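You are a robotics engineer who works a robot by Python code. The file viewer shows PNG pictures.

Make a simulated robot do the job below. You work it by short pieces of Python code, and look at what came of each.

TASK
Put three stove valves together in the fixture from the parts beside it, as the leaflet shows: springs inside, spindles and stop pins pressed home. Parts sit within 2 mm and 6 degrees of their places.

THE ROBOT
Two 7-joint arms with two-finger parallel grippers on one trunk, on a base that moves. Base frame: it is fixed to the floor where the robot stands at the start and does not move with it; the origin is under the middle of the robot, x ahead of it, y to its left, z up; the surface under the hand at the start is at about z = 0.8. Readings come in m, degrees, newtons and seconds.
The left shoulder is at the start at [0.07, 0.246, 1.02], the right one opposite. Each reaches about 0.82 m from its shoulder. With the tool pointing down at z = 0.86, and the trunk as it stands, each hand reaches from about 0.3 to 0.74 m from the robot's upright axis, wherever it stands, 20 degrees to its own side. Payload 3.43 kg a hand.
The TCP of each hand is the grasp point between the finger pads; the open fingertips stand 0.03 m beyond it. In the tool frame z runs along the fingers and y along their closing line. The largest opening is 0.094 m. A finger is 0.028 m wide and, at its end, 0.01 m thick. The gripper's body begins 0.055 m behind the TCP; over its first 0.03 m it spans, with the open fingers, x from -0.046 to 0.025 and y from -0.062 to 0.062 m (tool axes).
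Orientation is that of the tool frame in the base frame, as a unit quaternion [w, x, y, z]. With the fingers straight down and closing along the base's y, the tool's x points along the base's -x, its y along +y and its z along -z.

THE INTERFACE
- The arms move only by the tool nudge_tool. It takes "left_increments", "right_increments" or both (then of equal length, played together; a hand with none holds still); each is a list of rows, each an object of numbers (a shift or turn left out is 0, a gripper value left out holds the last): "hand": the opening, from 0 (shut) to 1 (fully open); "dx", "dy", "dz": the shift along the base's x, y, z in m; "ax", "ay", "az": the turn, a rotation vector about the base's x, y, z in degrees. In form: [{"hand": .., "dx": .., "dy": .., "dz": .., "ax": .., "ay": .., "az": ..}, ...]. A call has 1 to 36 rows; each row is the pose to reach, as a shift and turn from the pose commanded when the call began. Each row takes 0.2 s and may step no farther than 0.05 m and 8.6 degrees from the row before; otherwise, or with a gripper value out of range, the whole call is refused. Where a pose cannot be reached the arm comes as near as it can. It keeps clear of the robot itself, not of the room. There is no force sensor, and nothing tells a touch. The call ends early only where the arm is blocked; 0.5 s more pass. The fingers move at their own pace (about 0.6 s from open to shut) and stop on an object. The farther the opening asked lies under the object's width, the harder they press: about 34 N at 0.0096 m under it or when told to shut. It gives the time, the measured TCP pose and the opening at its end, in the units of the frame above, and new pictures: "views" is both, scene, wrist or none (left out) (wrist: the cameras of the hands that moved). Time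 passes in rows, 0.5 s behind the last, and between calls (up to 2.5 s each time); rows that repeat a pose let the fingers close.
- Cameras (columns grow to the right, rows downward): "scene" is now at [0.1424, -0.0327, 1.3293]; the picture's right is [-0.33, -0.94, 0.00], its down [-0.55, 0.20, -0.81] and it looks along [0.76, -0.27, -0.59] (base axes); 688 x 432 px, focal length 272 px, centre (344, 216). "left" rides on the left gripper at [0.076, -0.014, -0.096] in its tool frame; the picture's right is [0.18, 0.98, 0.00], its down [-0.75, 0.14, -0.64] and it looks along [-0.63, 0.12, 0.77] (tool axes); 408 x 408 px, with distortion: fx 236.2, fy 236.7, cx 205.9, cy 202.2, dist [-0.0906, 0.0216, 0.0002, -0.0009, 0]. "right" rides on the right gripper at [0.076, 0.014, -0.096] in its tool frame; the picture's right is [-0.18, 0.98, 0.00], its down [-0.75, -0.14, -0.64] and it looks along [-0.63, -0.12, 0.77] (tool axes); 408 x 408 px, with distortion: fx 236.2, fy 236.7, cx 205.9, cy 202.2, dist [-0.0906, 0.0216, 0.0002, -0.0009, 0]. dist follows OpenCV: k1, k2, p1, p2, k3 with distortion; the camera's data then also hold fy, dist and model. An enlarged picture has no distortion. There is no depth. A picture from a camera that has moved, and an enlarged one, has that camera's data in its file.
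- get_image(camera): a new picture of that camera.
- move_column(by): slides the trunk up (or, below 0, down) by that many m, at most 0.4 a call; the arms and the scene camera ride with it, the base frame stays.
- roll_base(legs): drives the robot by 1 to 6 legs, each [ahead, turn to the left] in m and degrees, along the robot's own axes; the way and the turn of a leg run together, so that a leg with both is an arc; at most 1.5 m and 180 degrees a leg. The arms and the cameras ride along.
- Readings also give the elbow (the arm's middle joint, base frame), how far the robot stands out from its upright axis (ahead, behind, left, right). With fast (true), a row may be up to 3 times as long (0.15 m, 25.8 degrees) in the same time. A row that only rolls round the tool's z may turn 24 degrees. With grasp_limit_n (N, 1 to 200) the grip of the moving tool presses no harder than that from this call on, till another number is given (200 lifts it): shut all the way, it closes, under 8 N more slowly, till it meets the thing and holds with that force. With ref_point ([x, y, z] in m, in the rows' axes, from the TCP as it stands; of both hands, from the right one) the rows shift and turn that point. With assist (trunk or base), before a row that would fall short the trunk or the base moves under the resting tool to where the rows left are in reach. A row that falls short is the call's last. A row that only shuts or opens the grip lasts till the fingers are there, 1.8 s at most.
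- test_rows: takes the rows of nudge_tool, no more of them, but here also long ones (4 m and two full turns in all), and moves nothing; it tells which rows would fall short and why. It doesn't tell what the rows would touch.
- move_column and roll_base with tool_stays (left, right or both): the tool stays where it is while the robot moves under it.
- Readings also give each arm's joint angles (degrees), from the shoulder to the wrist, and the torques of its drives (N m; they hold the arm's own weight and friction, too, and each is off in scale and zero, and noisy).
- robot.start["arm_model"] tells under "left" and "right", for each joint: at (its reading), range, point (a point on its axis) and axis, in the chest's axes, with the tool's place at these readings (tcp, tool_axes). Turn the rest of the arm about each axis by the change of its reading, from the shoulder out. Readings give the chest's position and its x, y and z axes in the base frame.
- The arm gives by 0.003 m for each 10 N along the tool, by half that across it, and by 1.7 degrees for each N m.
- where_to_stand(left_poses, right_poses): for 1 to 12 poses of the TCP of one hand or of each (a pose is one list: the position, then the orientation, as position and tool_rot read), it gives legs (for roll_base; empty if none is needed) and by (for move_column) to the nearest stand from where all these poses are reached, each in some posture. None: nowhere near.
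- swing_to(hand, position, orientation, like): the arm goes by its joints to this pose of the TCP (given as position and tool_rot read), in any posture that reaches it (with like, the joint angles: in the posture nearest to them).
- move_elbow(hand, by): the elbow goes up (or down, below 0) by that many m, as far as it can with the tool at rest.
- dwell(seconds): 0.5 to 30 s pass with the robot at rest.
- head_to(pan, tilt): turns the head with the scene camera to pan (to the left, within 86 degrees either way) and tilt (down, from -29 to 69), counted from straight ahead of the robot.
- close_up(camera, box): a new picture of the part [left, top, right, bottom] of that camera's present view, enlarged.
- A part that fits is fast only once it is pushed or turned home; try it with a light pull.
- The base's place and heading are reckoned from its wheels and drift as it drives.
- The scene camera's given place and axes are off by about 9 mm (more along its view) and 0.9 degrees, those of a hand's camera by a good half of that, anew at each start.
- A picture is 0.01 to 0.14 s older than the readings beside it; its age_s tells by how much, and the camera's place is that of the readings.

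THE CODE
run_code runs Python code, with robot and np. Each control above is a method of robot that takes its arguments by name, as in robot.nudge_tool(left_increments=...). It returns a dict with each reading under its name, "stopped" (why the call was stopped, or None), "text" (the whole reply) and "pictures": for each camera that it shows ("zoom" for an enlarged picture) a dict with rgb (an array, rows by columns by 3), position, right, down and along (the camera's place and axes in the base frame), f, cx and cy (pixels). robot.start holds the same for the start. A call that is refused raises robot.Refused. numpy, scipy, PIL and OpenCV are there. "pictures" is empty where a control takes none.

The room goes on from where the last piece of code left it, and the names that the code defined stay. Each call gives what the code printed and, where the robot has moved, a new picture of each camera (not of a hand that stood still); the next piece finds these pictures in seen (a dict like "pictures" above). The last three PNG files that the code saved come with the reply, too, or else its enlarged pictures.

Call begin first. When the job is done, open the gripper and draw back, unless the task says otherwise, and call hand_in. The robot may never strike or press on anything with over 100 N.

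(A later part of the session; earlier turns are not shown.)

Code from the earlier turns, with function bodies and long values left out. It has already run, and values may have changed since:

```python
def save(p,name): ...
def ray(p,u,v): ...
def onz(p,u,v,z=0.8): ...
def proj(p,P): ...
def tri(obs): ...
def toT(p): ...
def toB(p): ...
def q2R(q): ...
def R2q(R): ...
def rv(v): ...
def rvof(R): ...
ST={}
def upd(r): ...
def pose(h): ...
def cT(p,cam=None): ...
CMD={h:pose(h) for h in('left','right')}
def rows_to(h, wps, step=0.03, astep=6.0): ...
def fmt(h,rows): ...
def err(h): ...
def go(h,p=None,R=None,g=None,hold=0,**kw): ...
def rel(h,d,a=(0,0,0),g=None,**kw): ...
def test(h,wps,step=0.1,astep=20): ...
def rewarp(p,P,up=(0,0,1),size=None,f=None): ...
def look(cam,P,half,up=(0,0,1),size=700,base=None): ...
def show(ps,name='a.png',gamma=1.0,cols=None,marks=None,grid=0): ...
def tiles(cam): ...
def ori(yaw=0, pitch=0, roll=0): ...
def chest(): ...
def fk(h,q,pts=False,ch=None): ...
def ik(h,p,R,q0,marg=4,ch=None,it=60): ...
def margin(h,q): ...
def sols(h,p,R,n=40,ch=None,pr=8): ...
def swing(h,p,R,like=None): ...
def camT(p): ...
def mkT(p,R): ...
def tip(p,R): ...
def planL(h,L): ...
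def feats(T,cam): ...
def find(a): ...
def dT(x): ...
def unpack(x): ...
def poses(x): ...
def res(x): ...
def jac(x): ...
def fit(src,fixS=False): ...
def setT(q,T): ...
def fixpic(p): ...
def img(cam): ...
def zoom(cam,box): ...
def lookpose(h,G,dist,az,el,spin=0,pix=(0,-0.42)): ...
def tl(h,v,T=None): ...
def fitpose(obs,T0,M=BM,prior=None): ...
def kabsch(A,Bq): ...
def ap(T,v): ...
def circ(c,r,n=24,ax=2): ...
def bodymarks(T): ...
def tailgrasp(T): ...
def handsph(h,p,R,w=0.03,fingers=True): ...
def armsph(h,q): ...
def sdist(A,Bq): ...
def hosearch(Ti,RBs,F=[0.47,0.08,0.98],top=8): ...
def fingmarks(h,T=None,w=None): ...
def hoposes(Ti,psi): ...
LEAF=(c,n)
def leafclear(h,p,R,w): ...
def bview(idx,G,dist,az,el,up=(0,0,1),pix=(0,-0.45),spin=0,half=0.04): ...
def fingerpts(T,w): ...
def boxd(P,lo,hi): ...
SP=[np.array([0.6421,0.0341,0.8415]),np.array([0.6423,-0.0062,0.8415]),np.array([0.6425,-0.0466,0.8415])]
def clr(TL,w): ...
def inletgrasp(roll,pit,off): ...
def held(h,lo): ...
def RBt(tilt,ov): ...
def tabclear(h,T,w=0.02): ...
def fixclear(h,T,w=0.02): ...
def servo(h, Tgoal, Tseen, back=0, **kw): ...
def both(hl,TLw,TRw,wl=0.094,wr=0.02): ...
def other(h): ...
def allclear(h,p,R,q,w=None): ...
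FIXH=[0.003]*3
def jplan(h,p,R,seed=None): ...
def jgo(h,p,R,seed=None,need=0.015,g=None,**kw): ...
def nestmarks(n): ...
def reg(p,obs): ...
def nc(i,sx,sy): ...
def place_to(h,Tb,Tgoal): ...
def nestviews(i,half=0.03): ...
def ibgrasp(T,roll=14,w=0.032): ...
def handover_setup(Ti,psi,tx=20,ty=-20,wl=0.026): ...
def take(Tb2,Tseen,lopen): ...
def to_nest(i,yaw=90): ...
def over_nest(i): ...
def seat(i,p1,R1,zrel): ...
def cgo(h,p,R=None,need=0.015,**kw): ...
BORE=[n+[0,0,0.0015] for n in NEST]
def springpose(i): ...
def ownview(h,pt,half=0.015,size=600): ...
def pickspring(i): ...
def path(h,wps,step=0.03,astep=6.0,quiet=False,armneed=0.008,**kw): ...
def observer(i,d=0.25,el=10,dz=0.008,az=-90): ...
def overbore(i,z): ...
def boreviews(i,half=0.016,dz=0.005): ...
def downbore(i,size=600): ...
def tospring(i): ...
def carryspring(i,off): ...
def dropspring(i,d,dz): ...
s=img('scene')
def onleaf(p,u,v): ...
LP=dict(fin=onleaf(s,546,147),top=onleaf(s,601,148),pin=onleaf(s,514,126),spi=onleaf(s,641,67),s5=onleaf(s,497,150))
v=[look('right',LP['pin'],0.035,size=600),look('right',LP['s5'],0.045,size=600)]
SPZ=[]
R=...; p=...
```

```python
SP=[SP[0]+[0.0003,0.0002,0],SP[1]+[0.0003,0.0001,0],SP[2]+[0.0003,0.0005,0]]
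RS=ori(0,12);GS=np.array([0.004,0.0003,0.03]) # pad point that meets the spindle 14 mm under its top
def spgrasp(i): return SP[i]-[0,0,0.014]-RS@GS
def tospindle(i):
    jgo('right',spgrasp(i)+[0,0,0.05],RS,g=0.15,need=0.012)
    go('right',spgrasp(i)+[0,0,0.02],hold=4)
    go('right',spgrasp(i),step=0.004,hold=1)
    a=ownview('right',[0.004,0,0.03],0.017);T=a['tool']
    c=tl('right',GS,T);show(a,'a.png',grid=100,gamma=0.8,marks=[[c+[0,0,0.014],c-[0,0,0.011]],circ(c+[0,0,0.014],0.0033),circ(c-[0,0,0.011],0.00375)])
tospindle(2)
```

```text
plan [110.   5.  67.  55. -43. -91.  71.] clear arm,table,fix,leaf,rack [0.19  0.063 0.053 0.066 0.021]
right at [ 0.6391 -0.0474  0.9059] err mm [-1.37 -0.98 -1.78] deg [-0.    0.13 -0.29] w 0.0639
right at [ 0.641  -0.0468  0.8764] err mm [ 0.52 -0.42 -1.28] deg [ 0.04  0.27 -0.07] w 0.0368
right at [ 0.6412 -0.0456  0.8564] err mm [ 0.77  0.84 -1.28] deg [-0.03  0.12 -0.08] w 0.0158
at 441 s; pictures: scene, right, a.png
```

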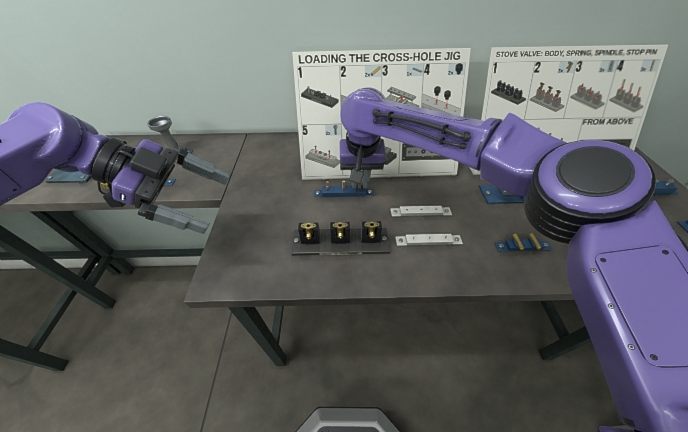

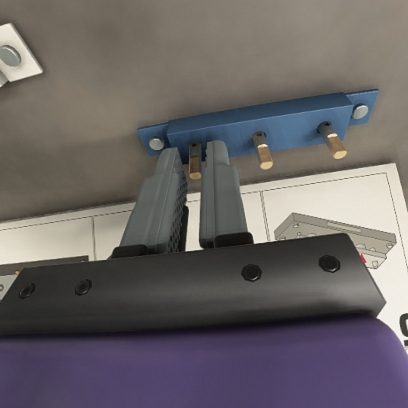

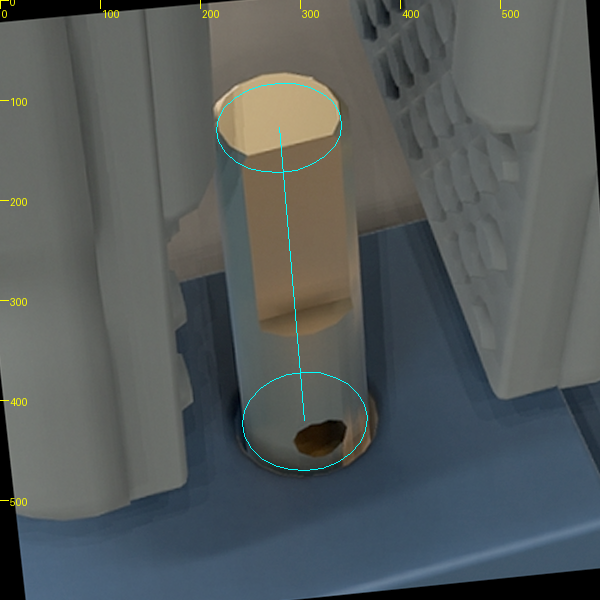

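```python
def spover(i,z): return BORE[i]+[0,0,z]-RS@GS   # z: height of the grip point over the flange
def carryspindle(i,off=(0,0,0)):
    go('right',g=0,hold=5,grasp_limit_n=25);held('right',0.005)
    rel('right',[0,0,0.03],step=0.004);held('right',0.005)
    path('right',[(CMD['right'][0]*[1,1,0]+[0,0,0.96],RS,None),(spover(i,0.07)+off,RS,None),(spover(i,0.034)+off,RS,None,1)],step=0.015);held('right',0.005)
    observer(i,d=0.25,el=8,dz=0.012)
    v=[look('left',BORE[i]+[0,0,0.016],0.022,size=660),look('scene',BORE[i]+[0,0,0.012],0.022,size=660),look('right',BORE[i]+[0,0,0.012],0.02,size=660)]
    show(v,'a.png',grid=100,gamma=0.8);return v
v=carryspindle(2,np.array([0,0.0008,0]))
```

```text
right at [ 0.6408 -0.0453  0.8562] err mm [ 0.29  1.09 -1.48] deg [-0.03  0.12 -0.08] w 0.0062
right at [ 0.641  -0.0458  0.8865] err mm [ 0.54  0.64 -1.18] deg [ 0.05  0.27 -0.18] w 0.0062
right at [ 0.4855 -0.062   0.9252] err mm [ 0.   -0.52 -1.28] deg [ 0.05  0.27 -0.18] w 0.0062
plan [116.  54.  62. 109. -15. -48. -63.] clear arm,table,fix,leaf,rack [0.064 0.074 0.046 0.183 0.107]
left at [0.4835 0.0574 0.9222] err mm [-0.12  0.26 -1.09] deg [0.07 0.31 0.12] w 0.0941
at 452 s; pictures: scene, right, left, a.png
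```

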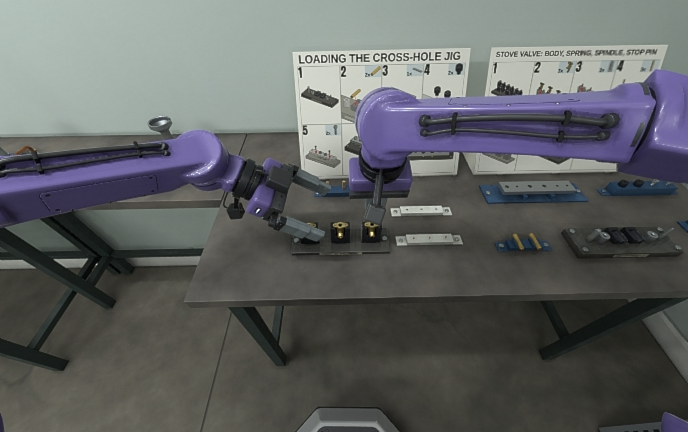

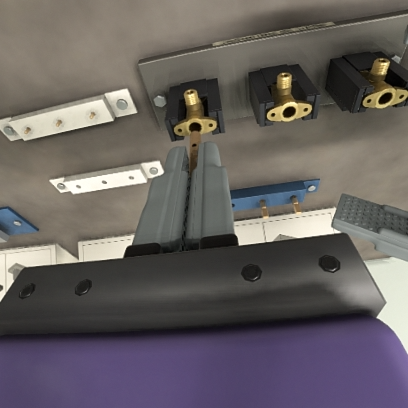

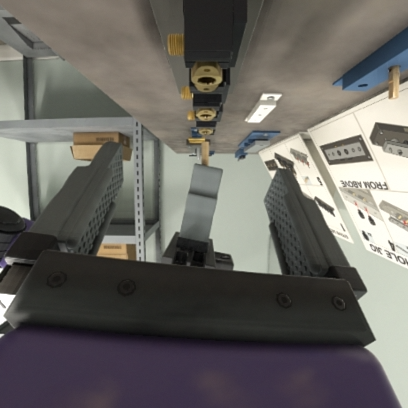

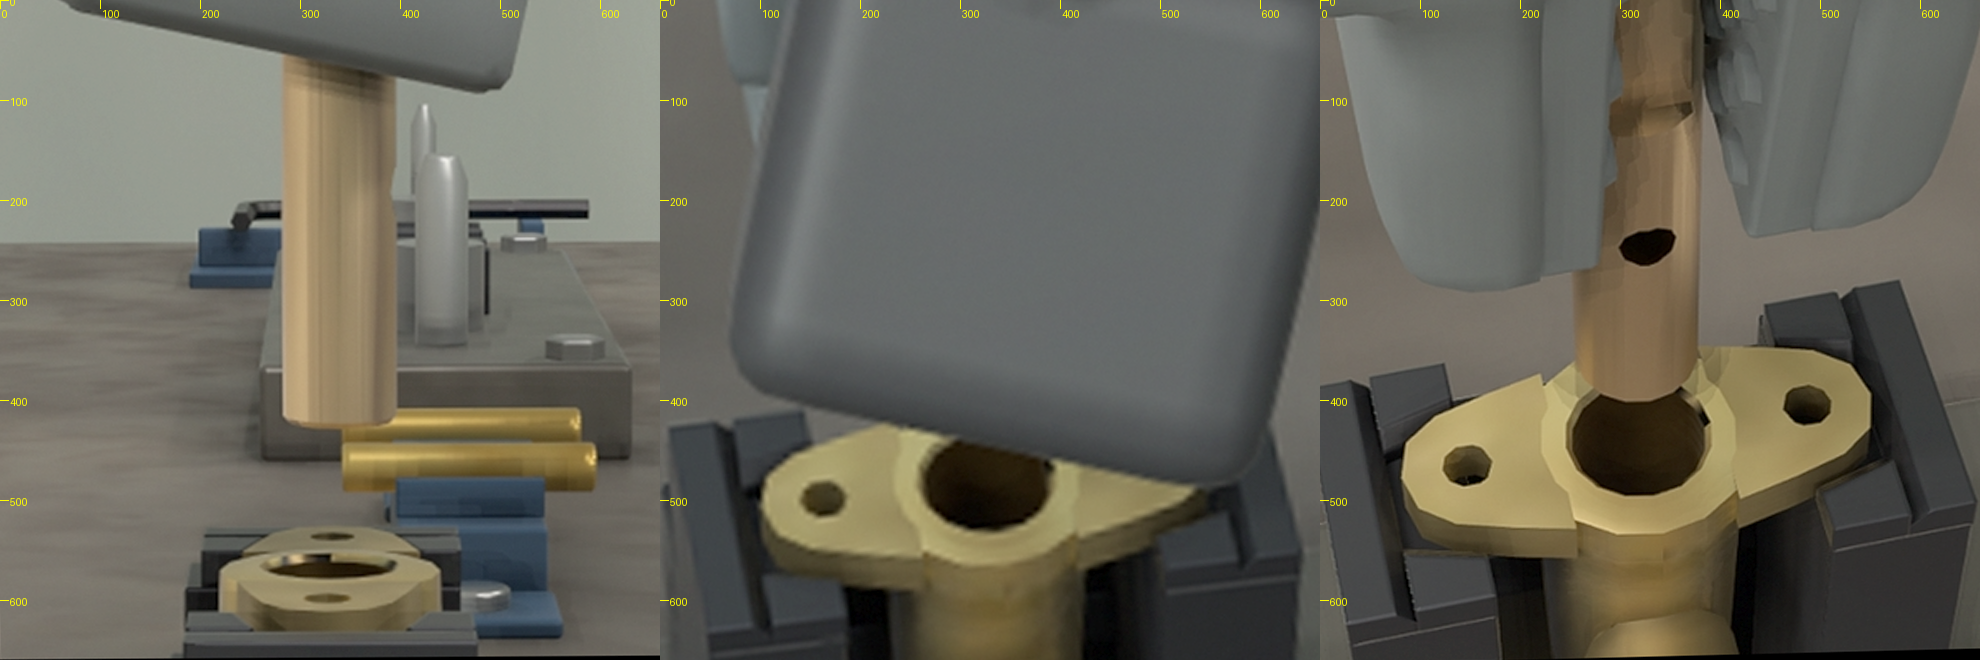

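```python
bo,e=tri([(v[0],330,566),(v[2],318,437)]);print(bo,e)
sb,e=tri([(v[0],340.5,421),(v[2],317,357)]);print(sb,e,(sb-bo)*1000)
sh,e=tri([(v[0],395,180),(v[2],327,246)]);print(sh,e,(sh-sb)*1000)
def edges(p,y,x0,x1,ch=None):
    a=np.asarray(p['rgb']).astype(float)[y-2:y+3,x0:x1].mean(0);g=np.linalg.norm(np.diff(a,axis=0),axis=1);k=g.argmax()
    w=g[max(0,k-2):k+3];return x0+0.5+(w*np.arange(max(0,k-2),k+3)[:len(w)]).sum()/w.sum()
for y in(100,230,380): print(y,edges(v[0],y,270,300),edges(v[0],y,385,410))
for y in(285,310,335): print(y,edges(v[2],y,240,265),edges(v[2],y,365,392))
big=look('right',sb+[0,0,0.006],0.014,size=840)
show(big,'a.png',grid=50,marks=[circ(bo,0.0046),circ(sb,0.00325),circ(sb+[0,0,0.0005],0.00375),[sb,sb+[0,0,0.025]],circ(sb+[-0.0036,0,0.0162],0.0016,ax=0)])
```

```text
[ 0.4879 -0.0613  0.8625] [0.14, 0.14]
[ 0.4872 -0.0611  0.8723] [0.13, 0.13] [-0.7069  0.1848  9.8427]
[ 0.4834 -0.0609  0.8884] [0.04, 0.04] [-3.7304  0.2214 16.0144]
100 282.31922920511334 395.4759767815199
230 281.3258863781085 396.5306647720427
380 282.1321636872974 396.64113162125165
285 253.29841289799552 378.5663444130988
310 252.7760854965133 378.1624543493272
335 254.40197385071838 377.6716409053256
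at 452 s; pictures: a.png
```

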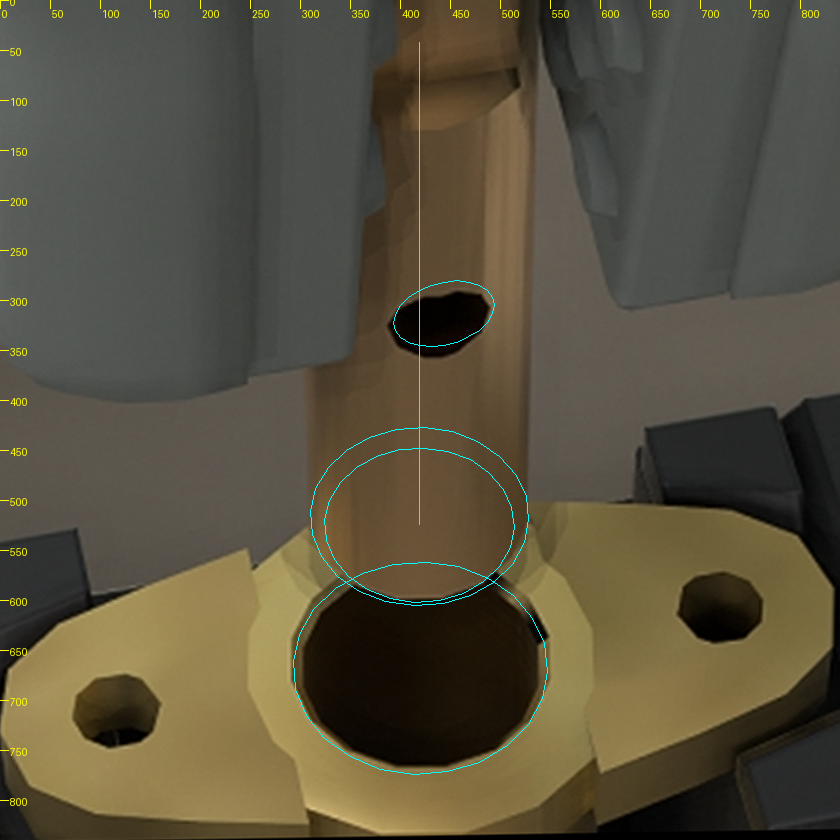

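```python
rel('right',[0.00065,-0.00025,0]);rel('right',[0,0,-0.0083],step=0.002,hold=1)
def spviews(i,dz=0.008,half=0.016):
    return [look('left',BORE[i]+[0,0,dz],half,size=700),look('right',BORE[i]+[0,0,0.003],0.012,size=700)]
v=spviews(2);show(v,'a.png',grid=50,gamma=0.8)
```

```text
right at [ 0.4859 -0.0608  0.9263] err mm [-0.26  0.98 -0.18] deg [ 0.04  0.27 -0.07] w 0.0062
right at [ 0.4868 -0.0618  0.918 ] err mm [ 0.72 -0.02 -0.18] deg [-0.06  0.23 -0.08] w 0.0062
at 454 s; pictures: scene, right, a.png
```

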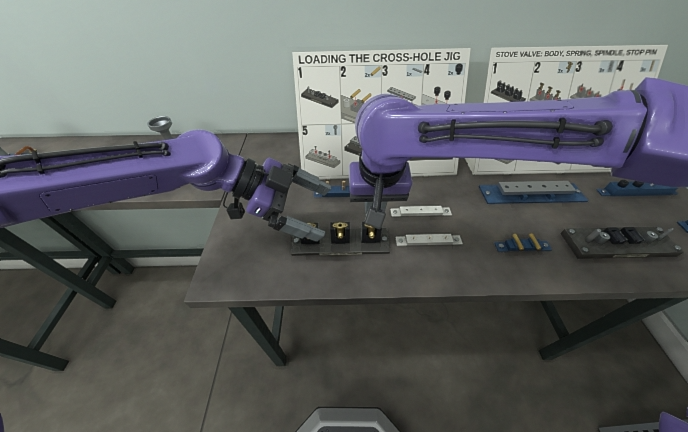

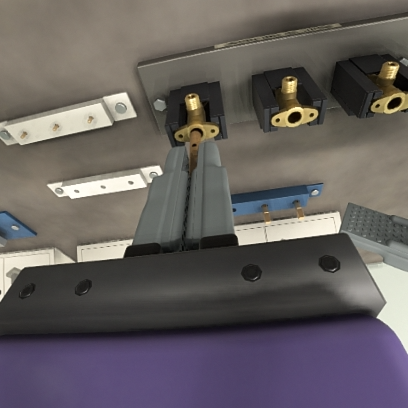

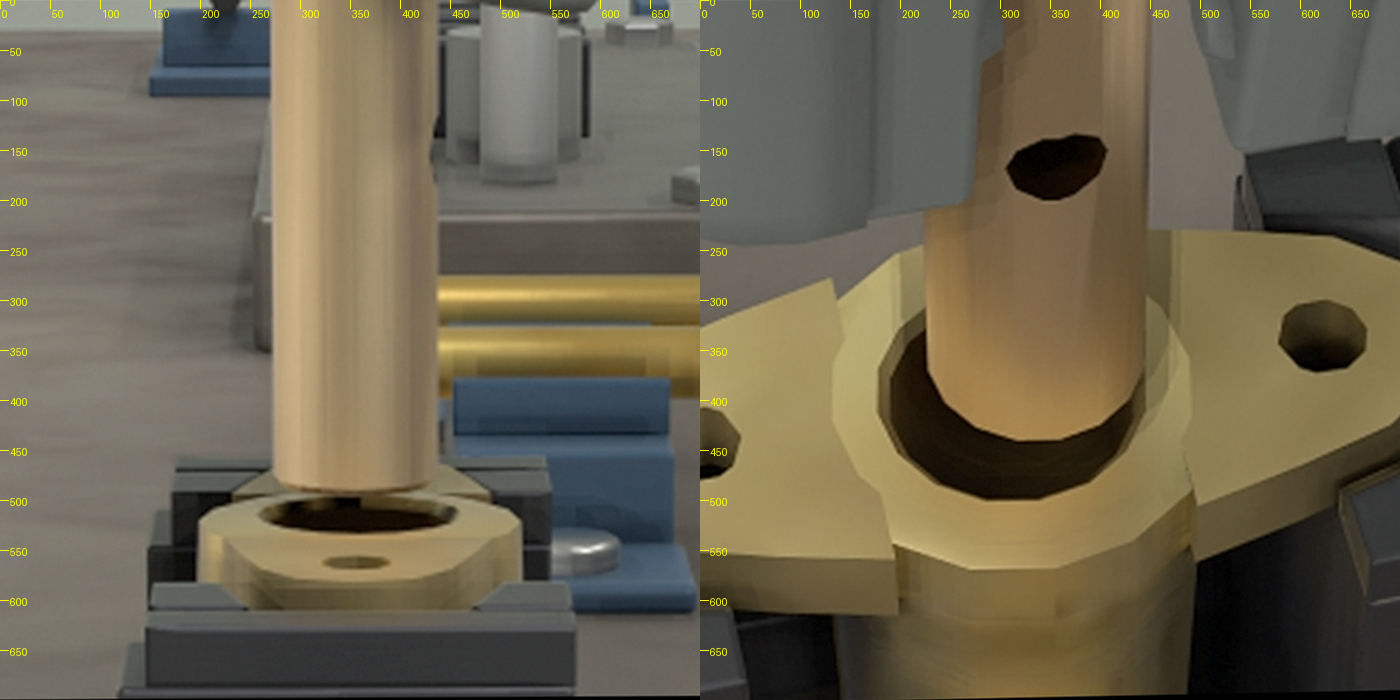

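```python
rel('right',[-0.00015,0.0008,0],hold=1)
v=spviews(2);show(v,'a.png',grid=50,gamma=0.8)
```

```text
right at [ 0.4859 -0.0607  0.9178] err mm [-0.04  0.24 -0.38] deg [-0.05  0.23 -0.19] w 0.0062
at 454 s; pictures: scene, a.png
```

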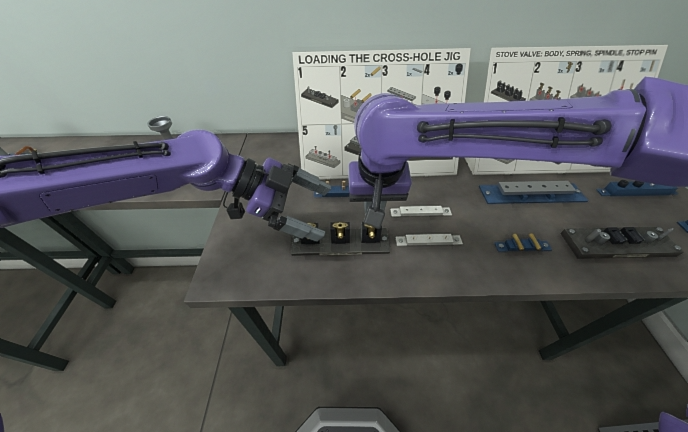

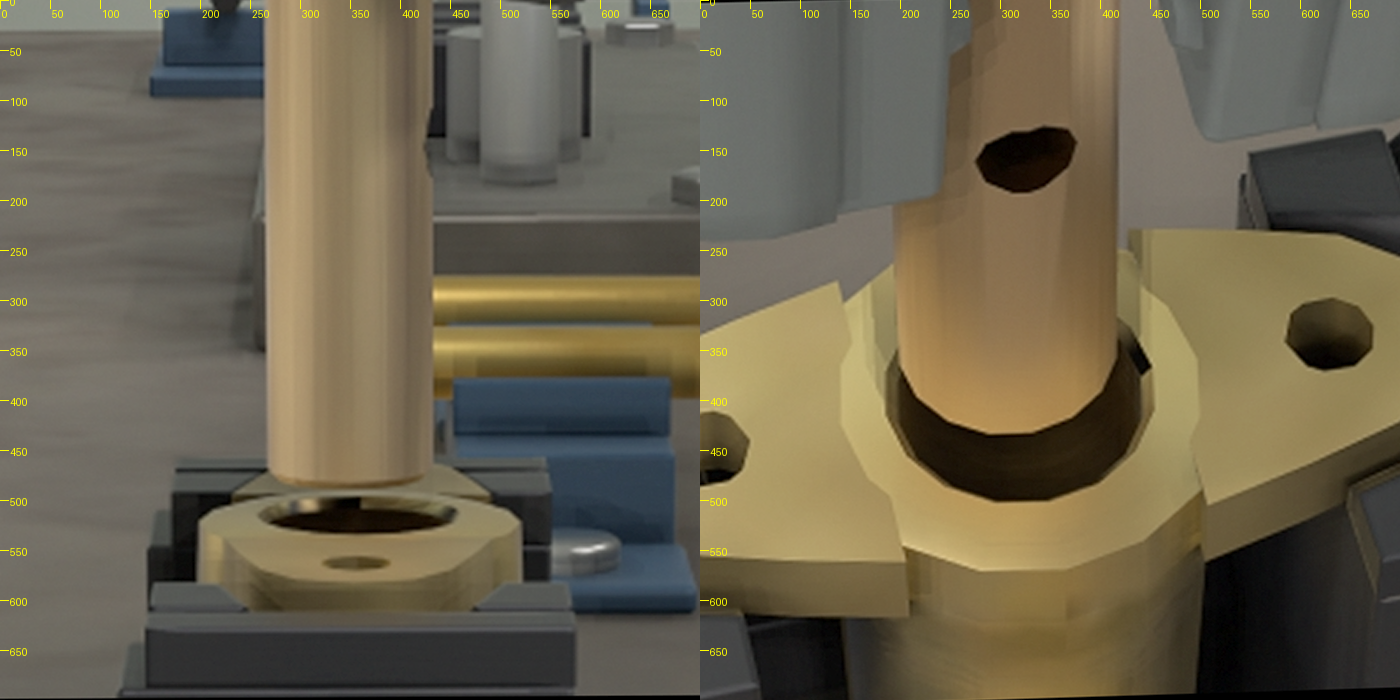

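```python
def force(h,tau0):
    P,A=fk(h,ST[h+'_joint angles'],True)[2:];pp=pose(h)[0]
    J=np.cross(A,pp-P).T;return -np.linalg.lstsq(J.T,np.array(ST[h+'_joint torques'])-tau0,rcond=None)[0]
vv=[]
rel('right',[-0.0003,0,-0.001],hold=1);tau0=np.array(ST['right_joint torques'])
for dz in(0.003,0.004,0.003):
    rel('right',[0,0,-dz],step=0.001,hold=1);print('F',force('right',tau0).round(1))
    vv.append(look('left',BORE[2]+[0,0,0.008],0.016,size=600))
show(vv,'a.png',grid=50,gamma=0.8)
```

```text
right at [ 0.4855 -0.0614  0.9169] err mm [-0.22 -0.43 -0.28] deg [ 0.    0.37 -0.08] w 0.0062
right at [ 0.4861 -0.061   0.9138] err mm [ 0.38 -0.05 -0.38] deg [-0.1   0.33 -0.09] w 0.0062
F [ 2.3  2.7 -2.5]
right at [ 0.4859 -0.0618  0.9092] err mm [ 0.25 -0.82 -0.98] deg [-0.06  0.23 -0.08] w 0.0062
F [-0.7 -0.4  0.2]
right at [ 0.4862 -0.0624  0.9062] err mm [ 0.48 -1.41 -0.98] deg [ 0.15  0.32 -0.02] w 0.0062
F [-0.6 -0.4  0.1]
at 458 s; pictures: scene, right, a.png
```

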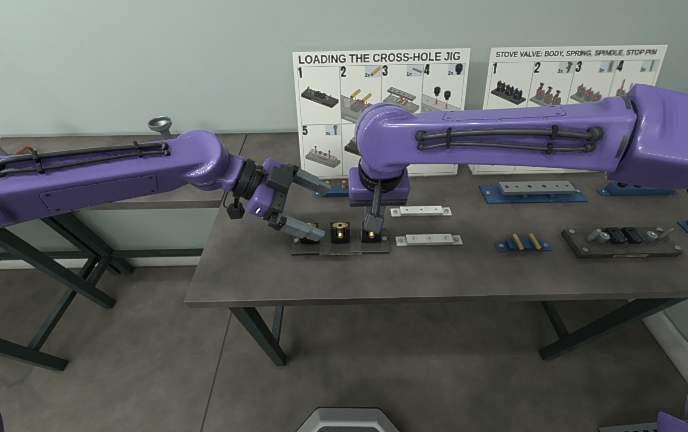

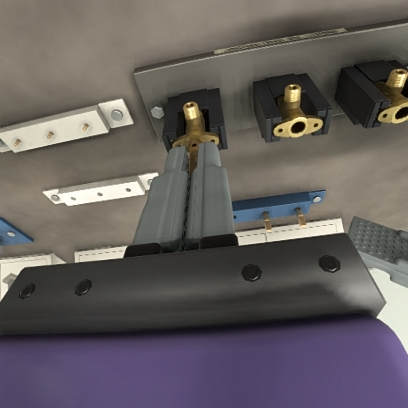

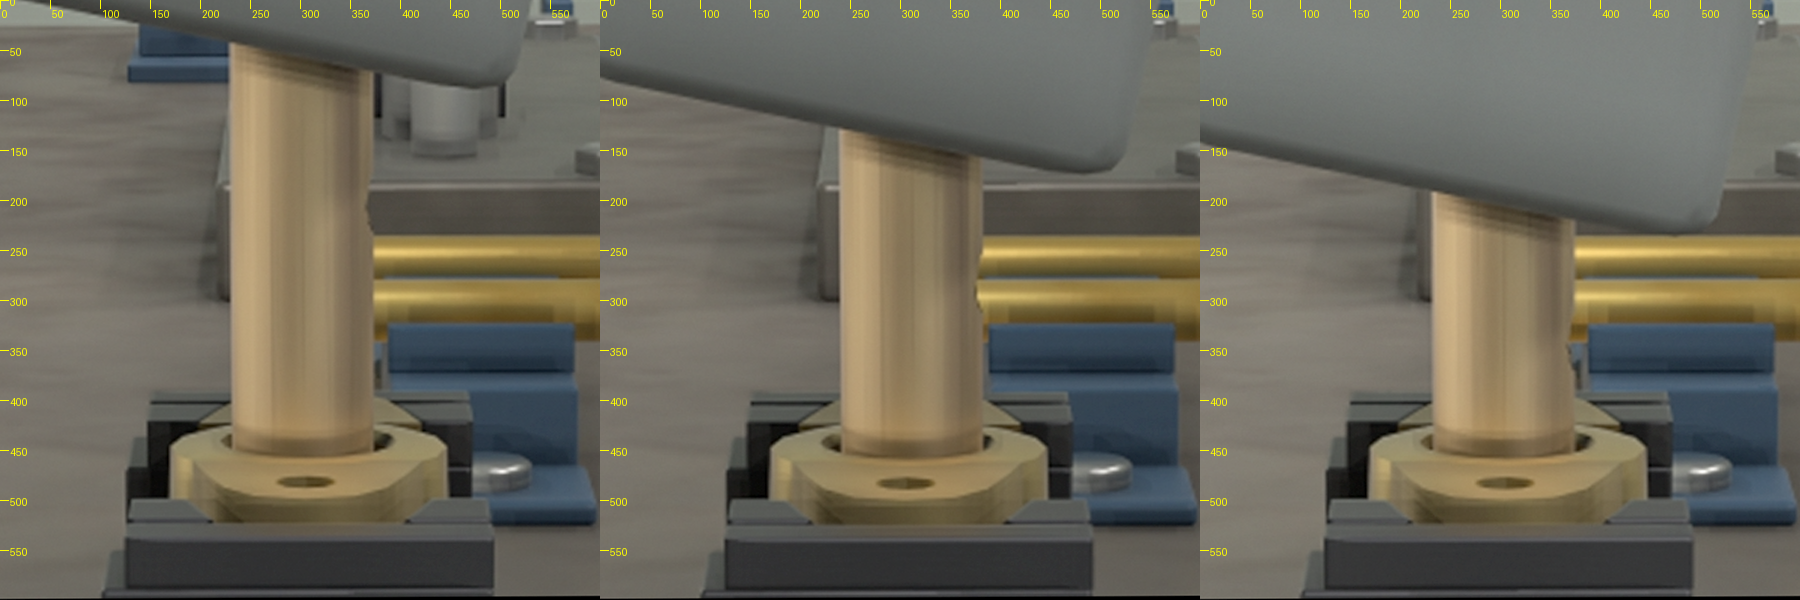

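```python
vv=[]
for dz in(0.0015,0.0015,0.0015,0.0015,0.0015,0.0015):
    rel('right',[0,0,-dz],step=0.001,hold=1);f=force('right',tau0);print('F',f.round(1))
    vv.append(look('left',BORE[2]+[0,0,0.005],0.013,size=520))
    if f[2]>22: break
show(vv,'a.png',grid=50,gamma=0.8,cols=3)
```

```text
right at [ 0.4868 -0.0602  0.9051] err mm [ 1.15  0.74 -0.58] deg [ 0.15  0.32 -0.02] w 0.0062
F [ 0.5  0.  -0.2]
right at [ 0.4871 -0.0612  0.9041] err mm [ 1.43 -0.21 -0.08] deg [ 0.15  0.32 -0.02] w 0.0062
F [ 0.7  0.1 -0.2]
right at [ 0.485  -0.0607  0.9021] err mm [-0.66  0.25 -0.58] deg [-0.05  0.23 -0.19] w 0.0062
F [ 1.5  0.9 -1. ]
right at [ 0.4847 -0.0606  0.9018] err mm [-0.93  0.41  0.62] deg [-0.05  0.23 -0.19] w 0.0062
F [ 0.3 -0.2  2. ]
right at [ 0.4847 -0.0607  0.9025] err mm [-0.94  0.27  2.82] deg [ 0.01  0.01 -0.08] w 0.0062
F [2.4 1.3 4.8]
right at [ 0.4847 -0.0608  0.9024] err mm [-1.02  0.2   4.22] deg [-0.05 -0.13 -0.08] w 0.0062
F [2.5 0.4 8.8]
at 462 s; pictures: scene, right, a.png
```

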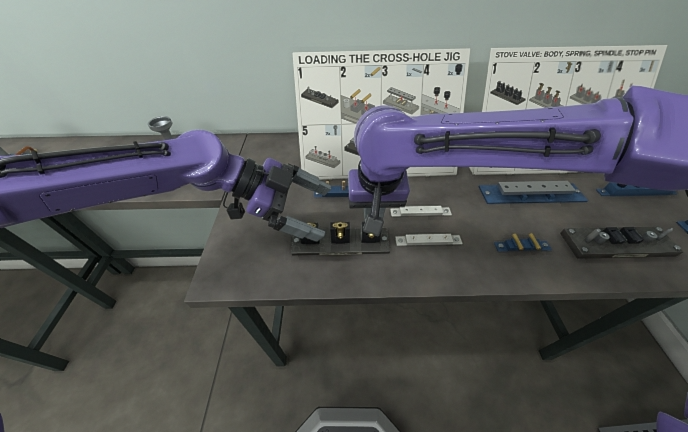

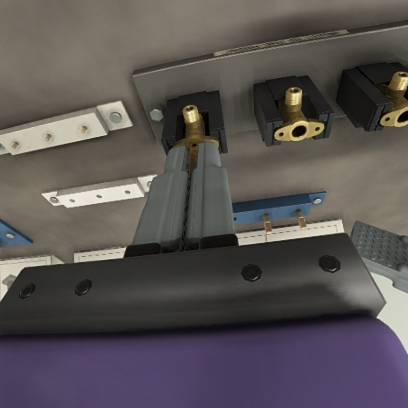

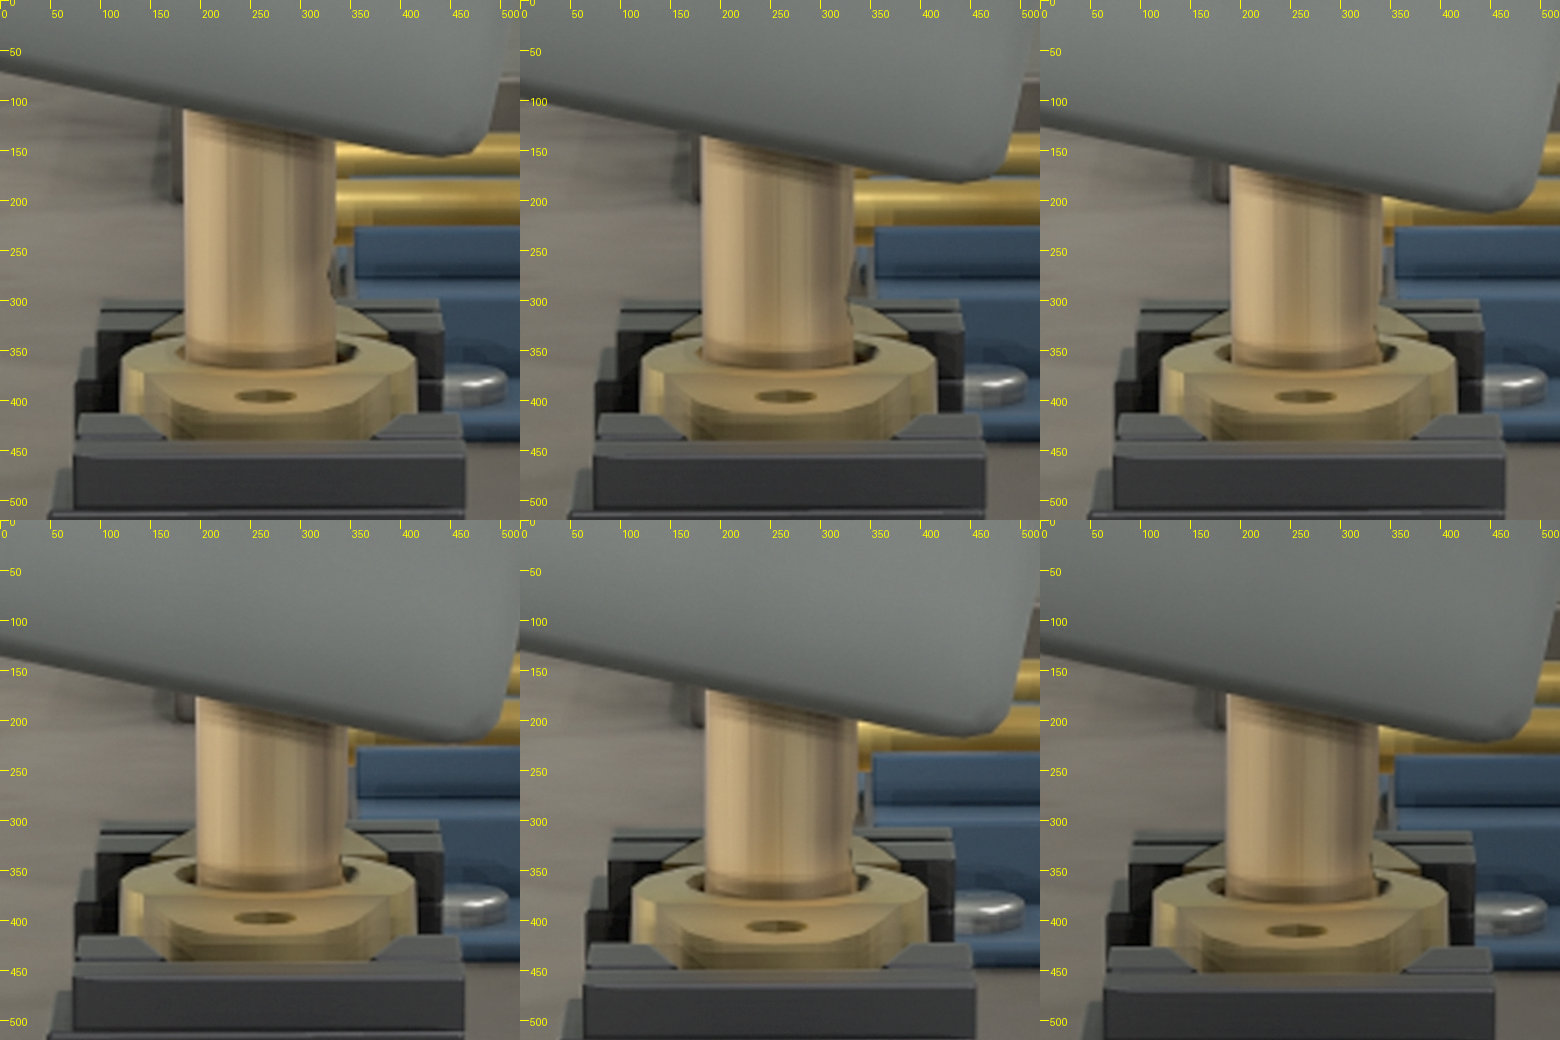

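```python
vv=[]
for dz in(-0.003,0.004,0.002,0.0015,0.0015,0.001):
    rel('right',[0,0,dz],step=0.001,hold=1);f=force('right',tau0);print('F',f.round(1))
    vv.append(look('left',BORE[2]+[0,0,0.005],0.013,size=520))
show(vv,'a.png',grid=50,gamma=0.8,cols=3)
```

```text
right at [ 0.4845 -0.0607  0.9024] err mm [-1.22  0.29  7.22] deg [ 0.03 -0.35 -0.08] w 0.0062
F [ 2.6 -0.6 15. ]
right at [ 0.4846 -0.0607  0.9024] err mm [-1.08  0.28  3.22] deg [ 0.01  0.01 -0.08] w 0.0062
F [1.8 1.1 7.4]
right at [ 0.4847 -0.0607  0.9024] err mm [-0.94  0.27  1.22] deg [-0.03  0.12 -0.08] w 0.0062
F [ 1.2 -0.1  3.6]
right at [ 0.4854 -0.0607  0.9022] err mm [-0.3   0.29 -0.48] deg [-0.05  0.23 -0.19] w 0.0062
F [ 1.3  0.4 -0.1]
right at [ 0.4855 -0.0606  0.9027] err mm [-0.23  0.35 -1.48] deg [ 0.04  0.27 -0.07] w 0.0062
F [ 1.1  0.7 -2.7]
right at [ 0.4861 -0.0617  0.9028] err mm [ 0.47 -0.77 -2.38] deg [ 0.04  0.27 -0.07] w 0.0062
F [ 1.   0.4 -2.4]
at 467 s; pictures: scene, a.png
```

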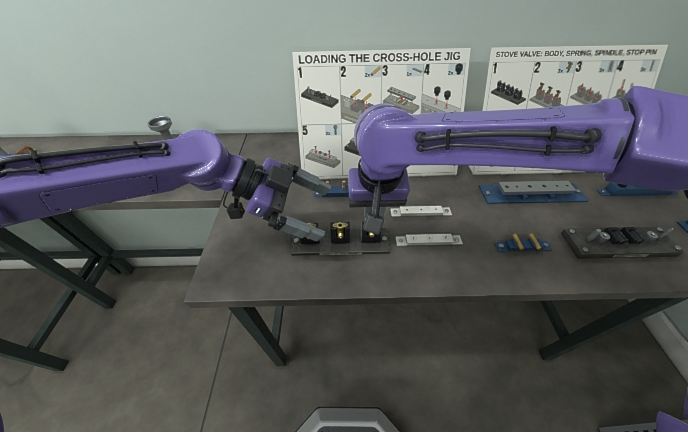

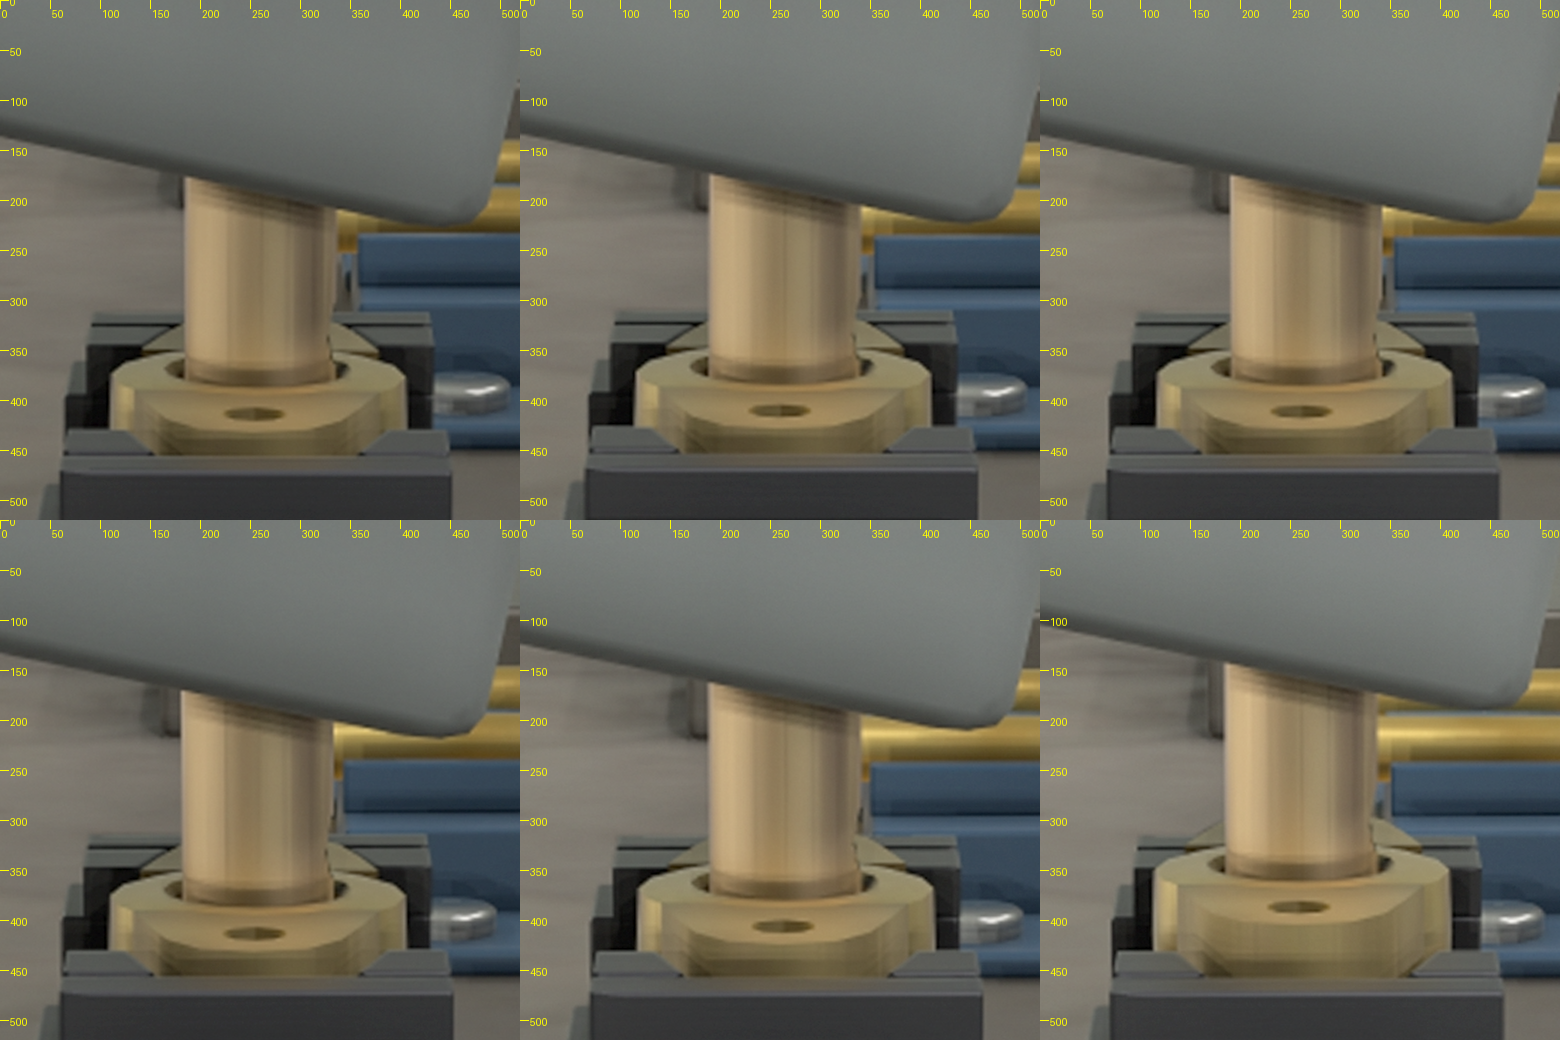

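```python
rel('right',[0,0,-0.003],step=0.001,hold=1)
go('right',g=0.15,hold=4)
rel('right',[0,0,0.045],step=0.008)
FIXH[2]=0.028
z=look('left',BORE[2]+[0,0,0.01],0.02,size=600);show(z,'b.png',grid=50,gamma=0.8)
cgo('left',CMD['left'][0]+[0,0.15,0.02])
go('right',spgrasp(1)*[1,1,0]+[0,0,0.94])
tospindle(1)
```

```text
right at [ 0.4862 -0.062   0.9037] err mm [ 0.52 -0.98  1.52] deg [-0.05  0.23 -0.19] w 0.0062
right at [ 0.4862 -0.0604  0.9019] err mm [ 0.5   0.58 -0.28] deg [-0.05  0.23 -0.19] w 0.0148
right at [ 0.485  -0.0605  0.9464] err mm [-0.71  0.46 -0.78] deg [-0.05  0.23 -0.19] w 0.0148
clear [0.085 0.076 0.047 0.184 0.108]
left at [0.4842 0.2046 0.9441] err mm [ 0.59 -2.46  0.81] deg [0.02 0.22 0.17] w 0.0941
right at [ 0.6411 -0.0063  0.9392] err mm [ 0.79  0.08 -0.8 ] deg [-0.16  0.19 -0.2 ] w 0.0148
plan [108.  -2.  69.  48. -43. -93.  73.] clear arm,table,fix,leaf,rack [0.133 0.075 0.088 0.07  0.033]
right at [ 0.6396 -0.0056  0.9069] err mm [-0.64  0.83 -0.78] deg [-0.16  0.19 -0.2 ] w 0.0148
right at [ 0.6407 -0.0059  0.8773] err mm [ 0.47  0.46 -0.38] deg [-0.16  0.19 -0.2 ] w 0.0148
right at [ 0.6405 -0.0046  0.859 ] err mm [0.22 1.83 1.32] deg [-0.05  0.23 -0.19] w 0.0148
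at 478 s; pictures: scene, right, left, b.png, a.png
```

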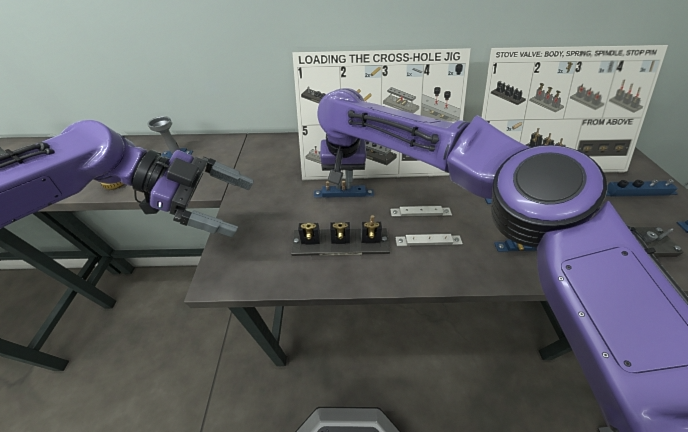

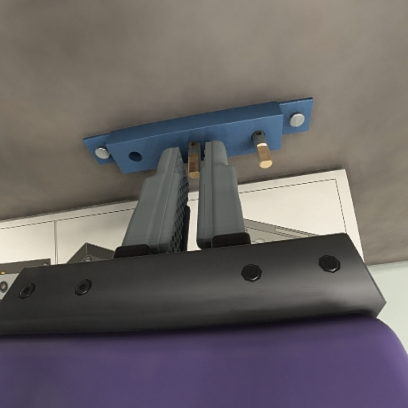

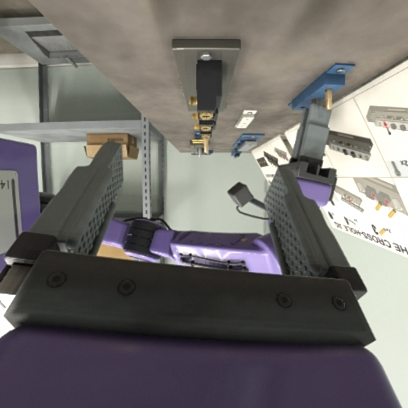

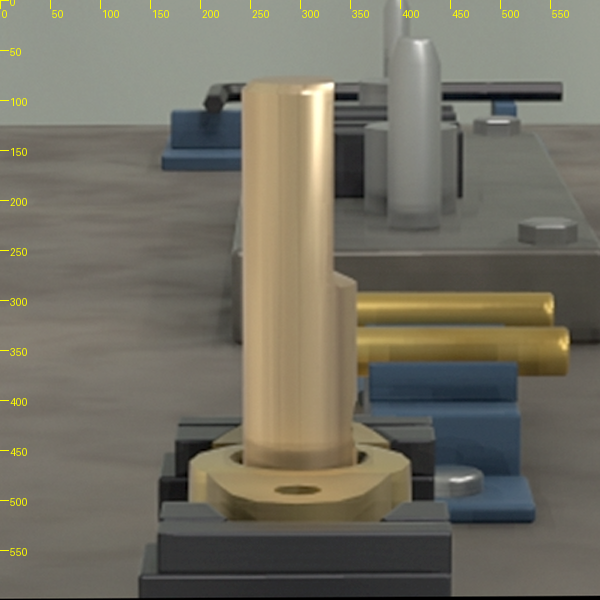

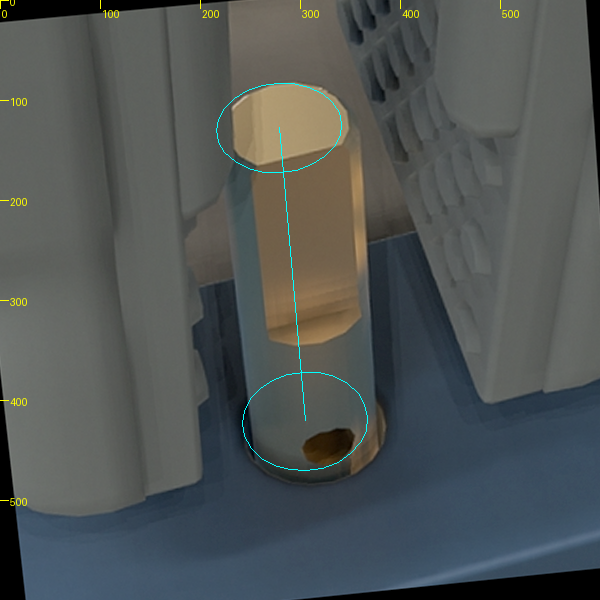

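```python
rel('right',[0,-0.0004,0])
v=carryspindle(1,np.array([0.0005,0.0005,0]))
```

```text
right at [ 0.6403 -0.0048  0.8569] err mm [-0.01  2.03 -0.78] deg [-0.16  0.19 -0.2 ] w 0.0148
right at [ 0.6402 -0.0047  0.8569] err mm [-0.07  2.11 -0.78] deg [-0.08  0.23  0.06] w 0.006
right at [ 0.6398 -0.0059  0.8864] err mm [-0.46  0.86 -1.28] deg [-0.1   0.33 -0.09] w 0.006
right at [0.4852 0.0049 0.9269] err mm [-0.82  1.12  0.42] deg [-0.08  0.23  0.06] w 0.006
plan [117.  64.  60. 109. -13. -59. -65.] clear arm,table,fix,leaf,rack [0.064 0.074 0.05  0.182 0.118]
left at [0.4848 0.1229 0.9242] err mm [1.07 0.13 0.91] deg [ 0.1  -0.18  0.09] w 0.0941
at 488 s; pictures: scene, right, left, a.png
```

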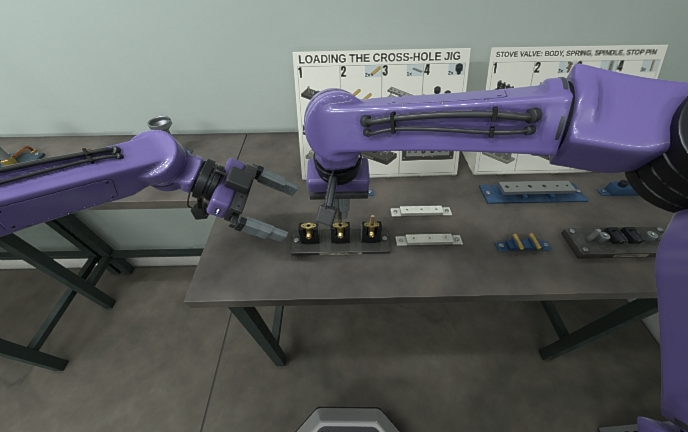

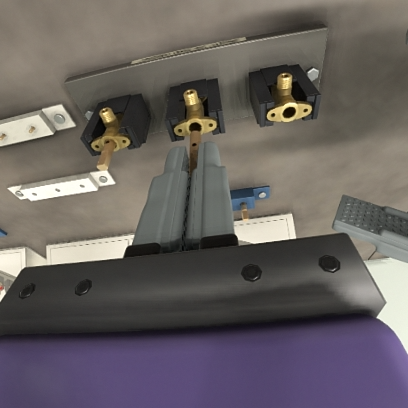

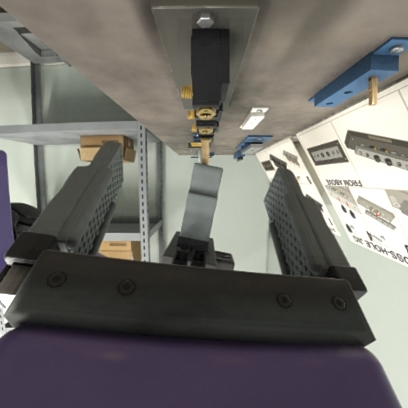

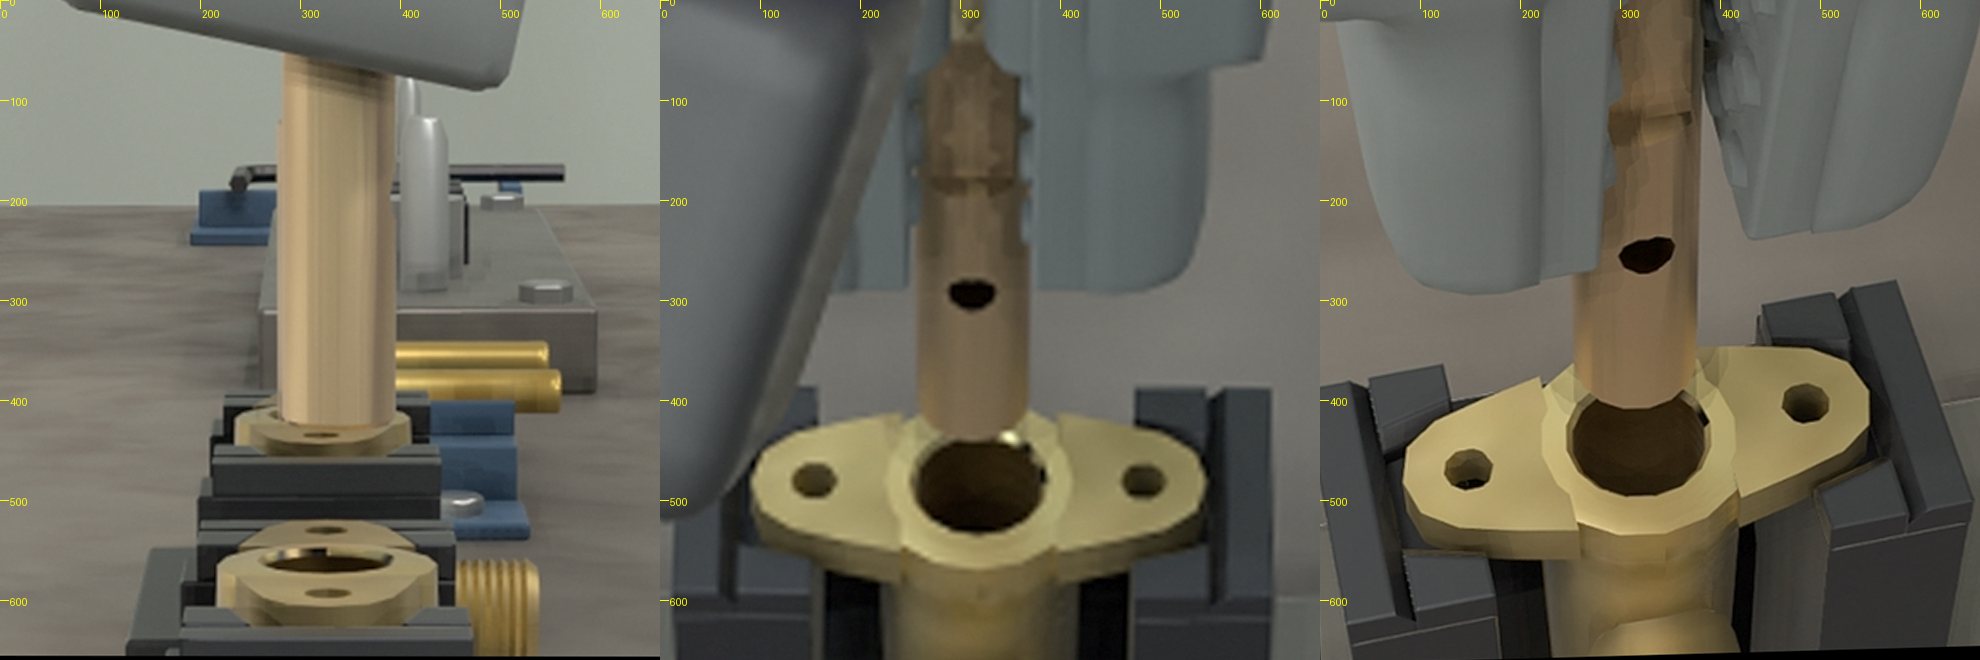

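```python
rel('right',[0.0006,0,0]);rel('right',[0,0,-0.0078],step=0.002,hold=1)
v=spviews(1);show(v,'a.png',grid=50,gamma=0.8)
```

```text
right at [0.4867 0.0029 0.9259] err mm [ 0.05 -0.91 -0.58] deg [ 0.08  0.16 -0.07] w 0.006
right at [0.4867 0.0024 0.9182] err mm [ 0.08 -1.41 -0.48] deg [-0.06  0.23 -0.08] w 0.006
at 490 s; pictures: scene, right, a.png
```

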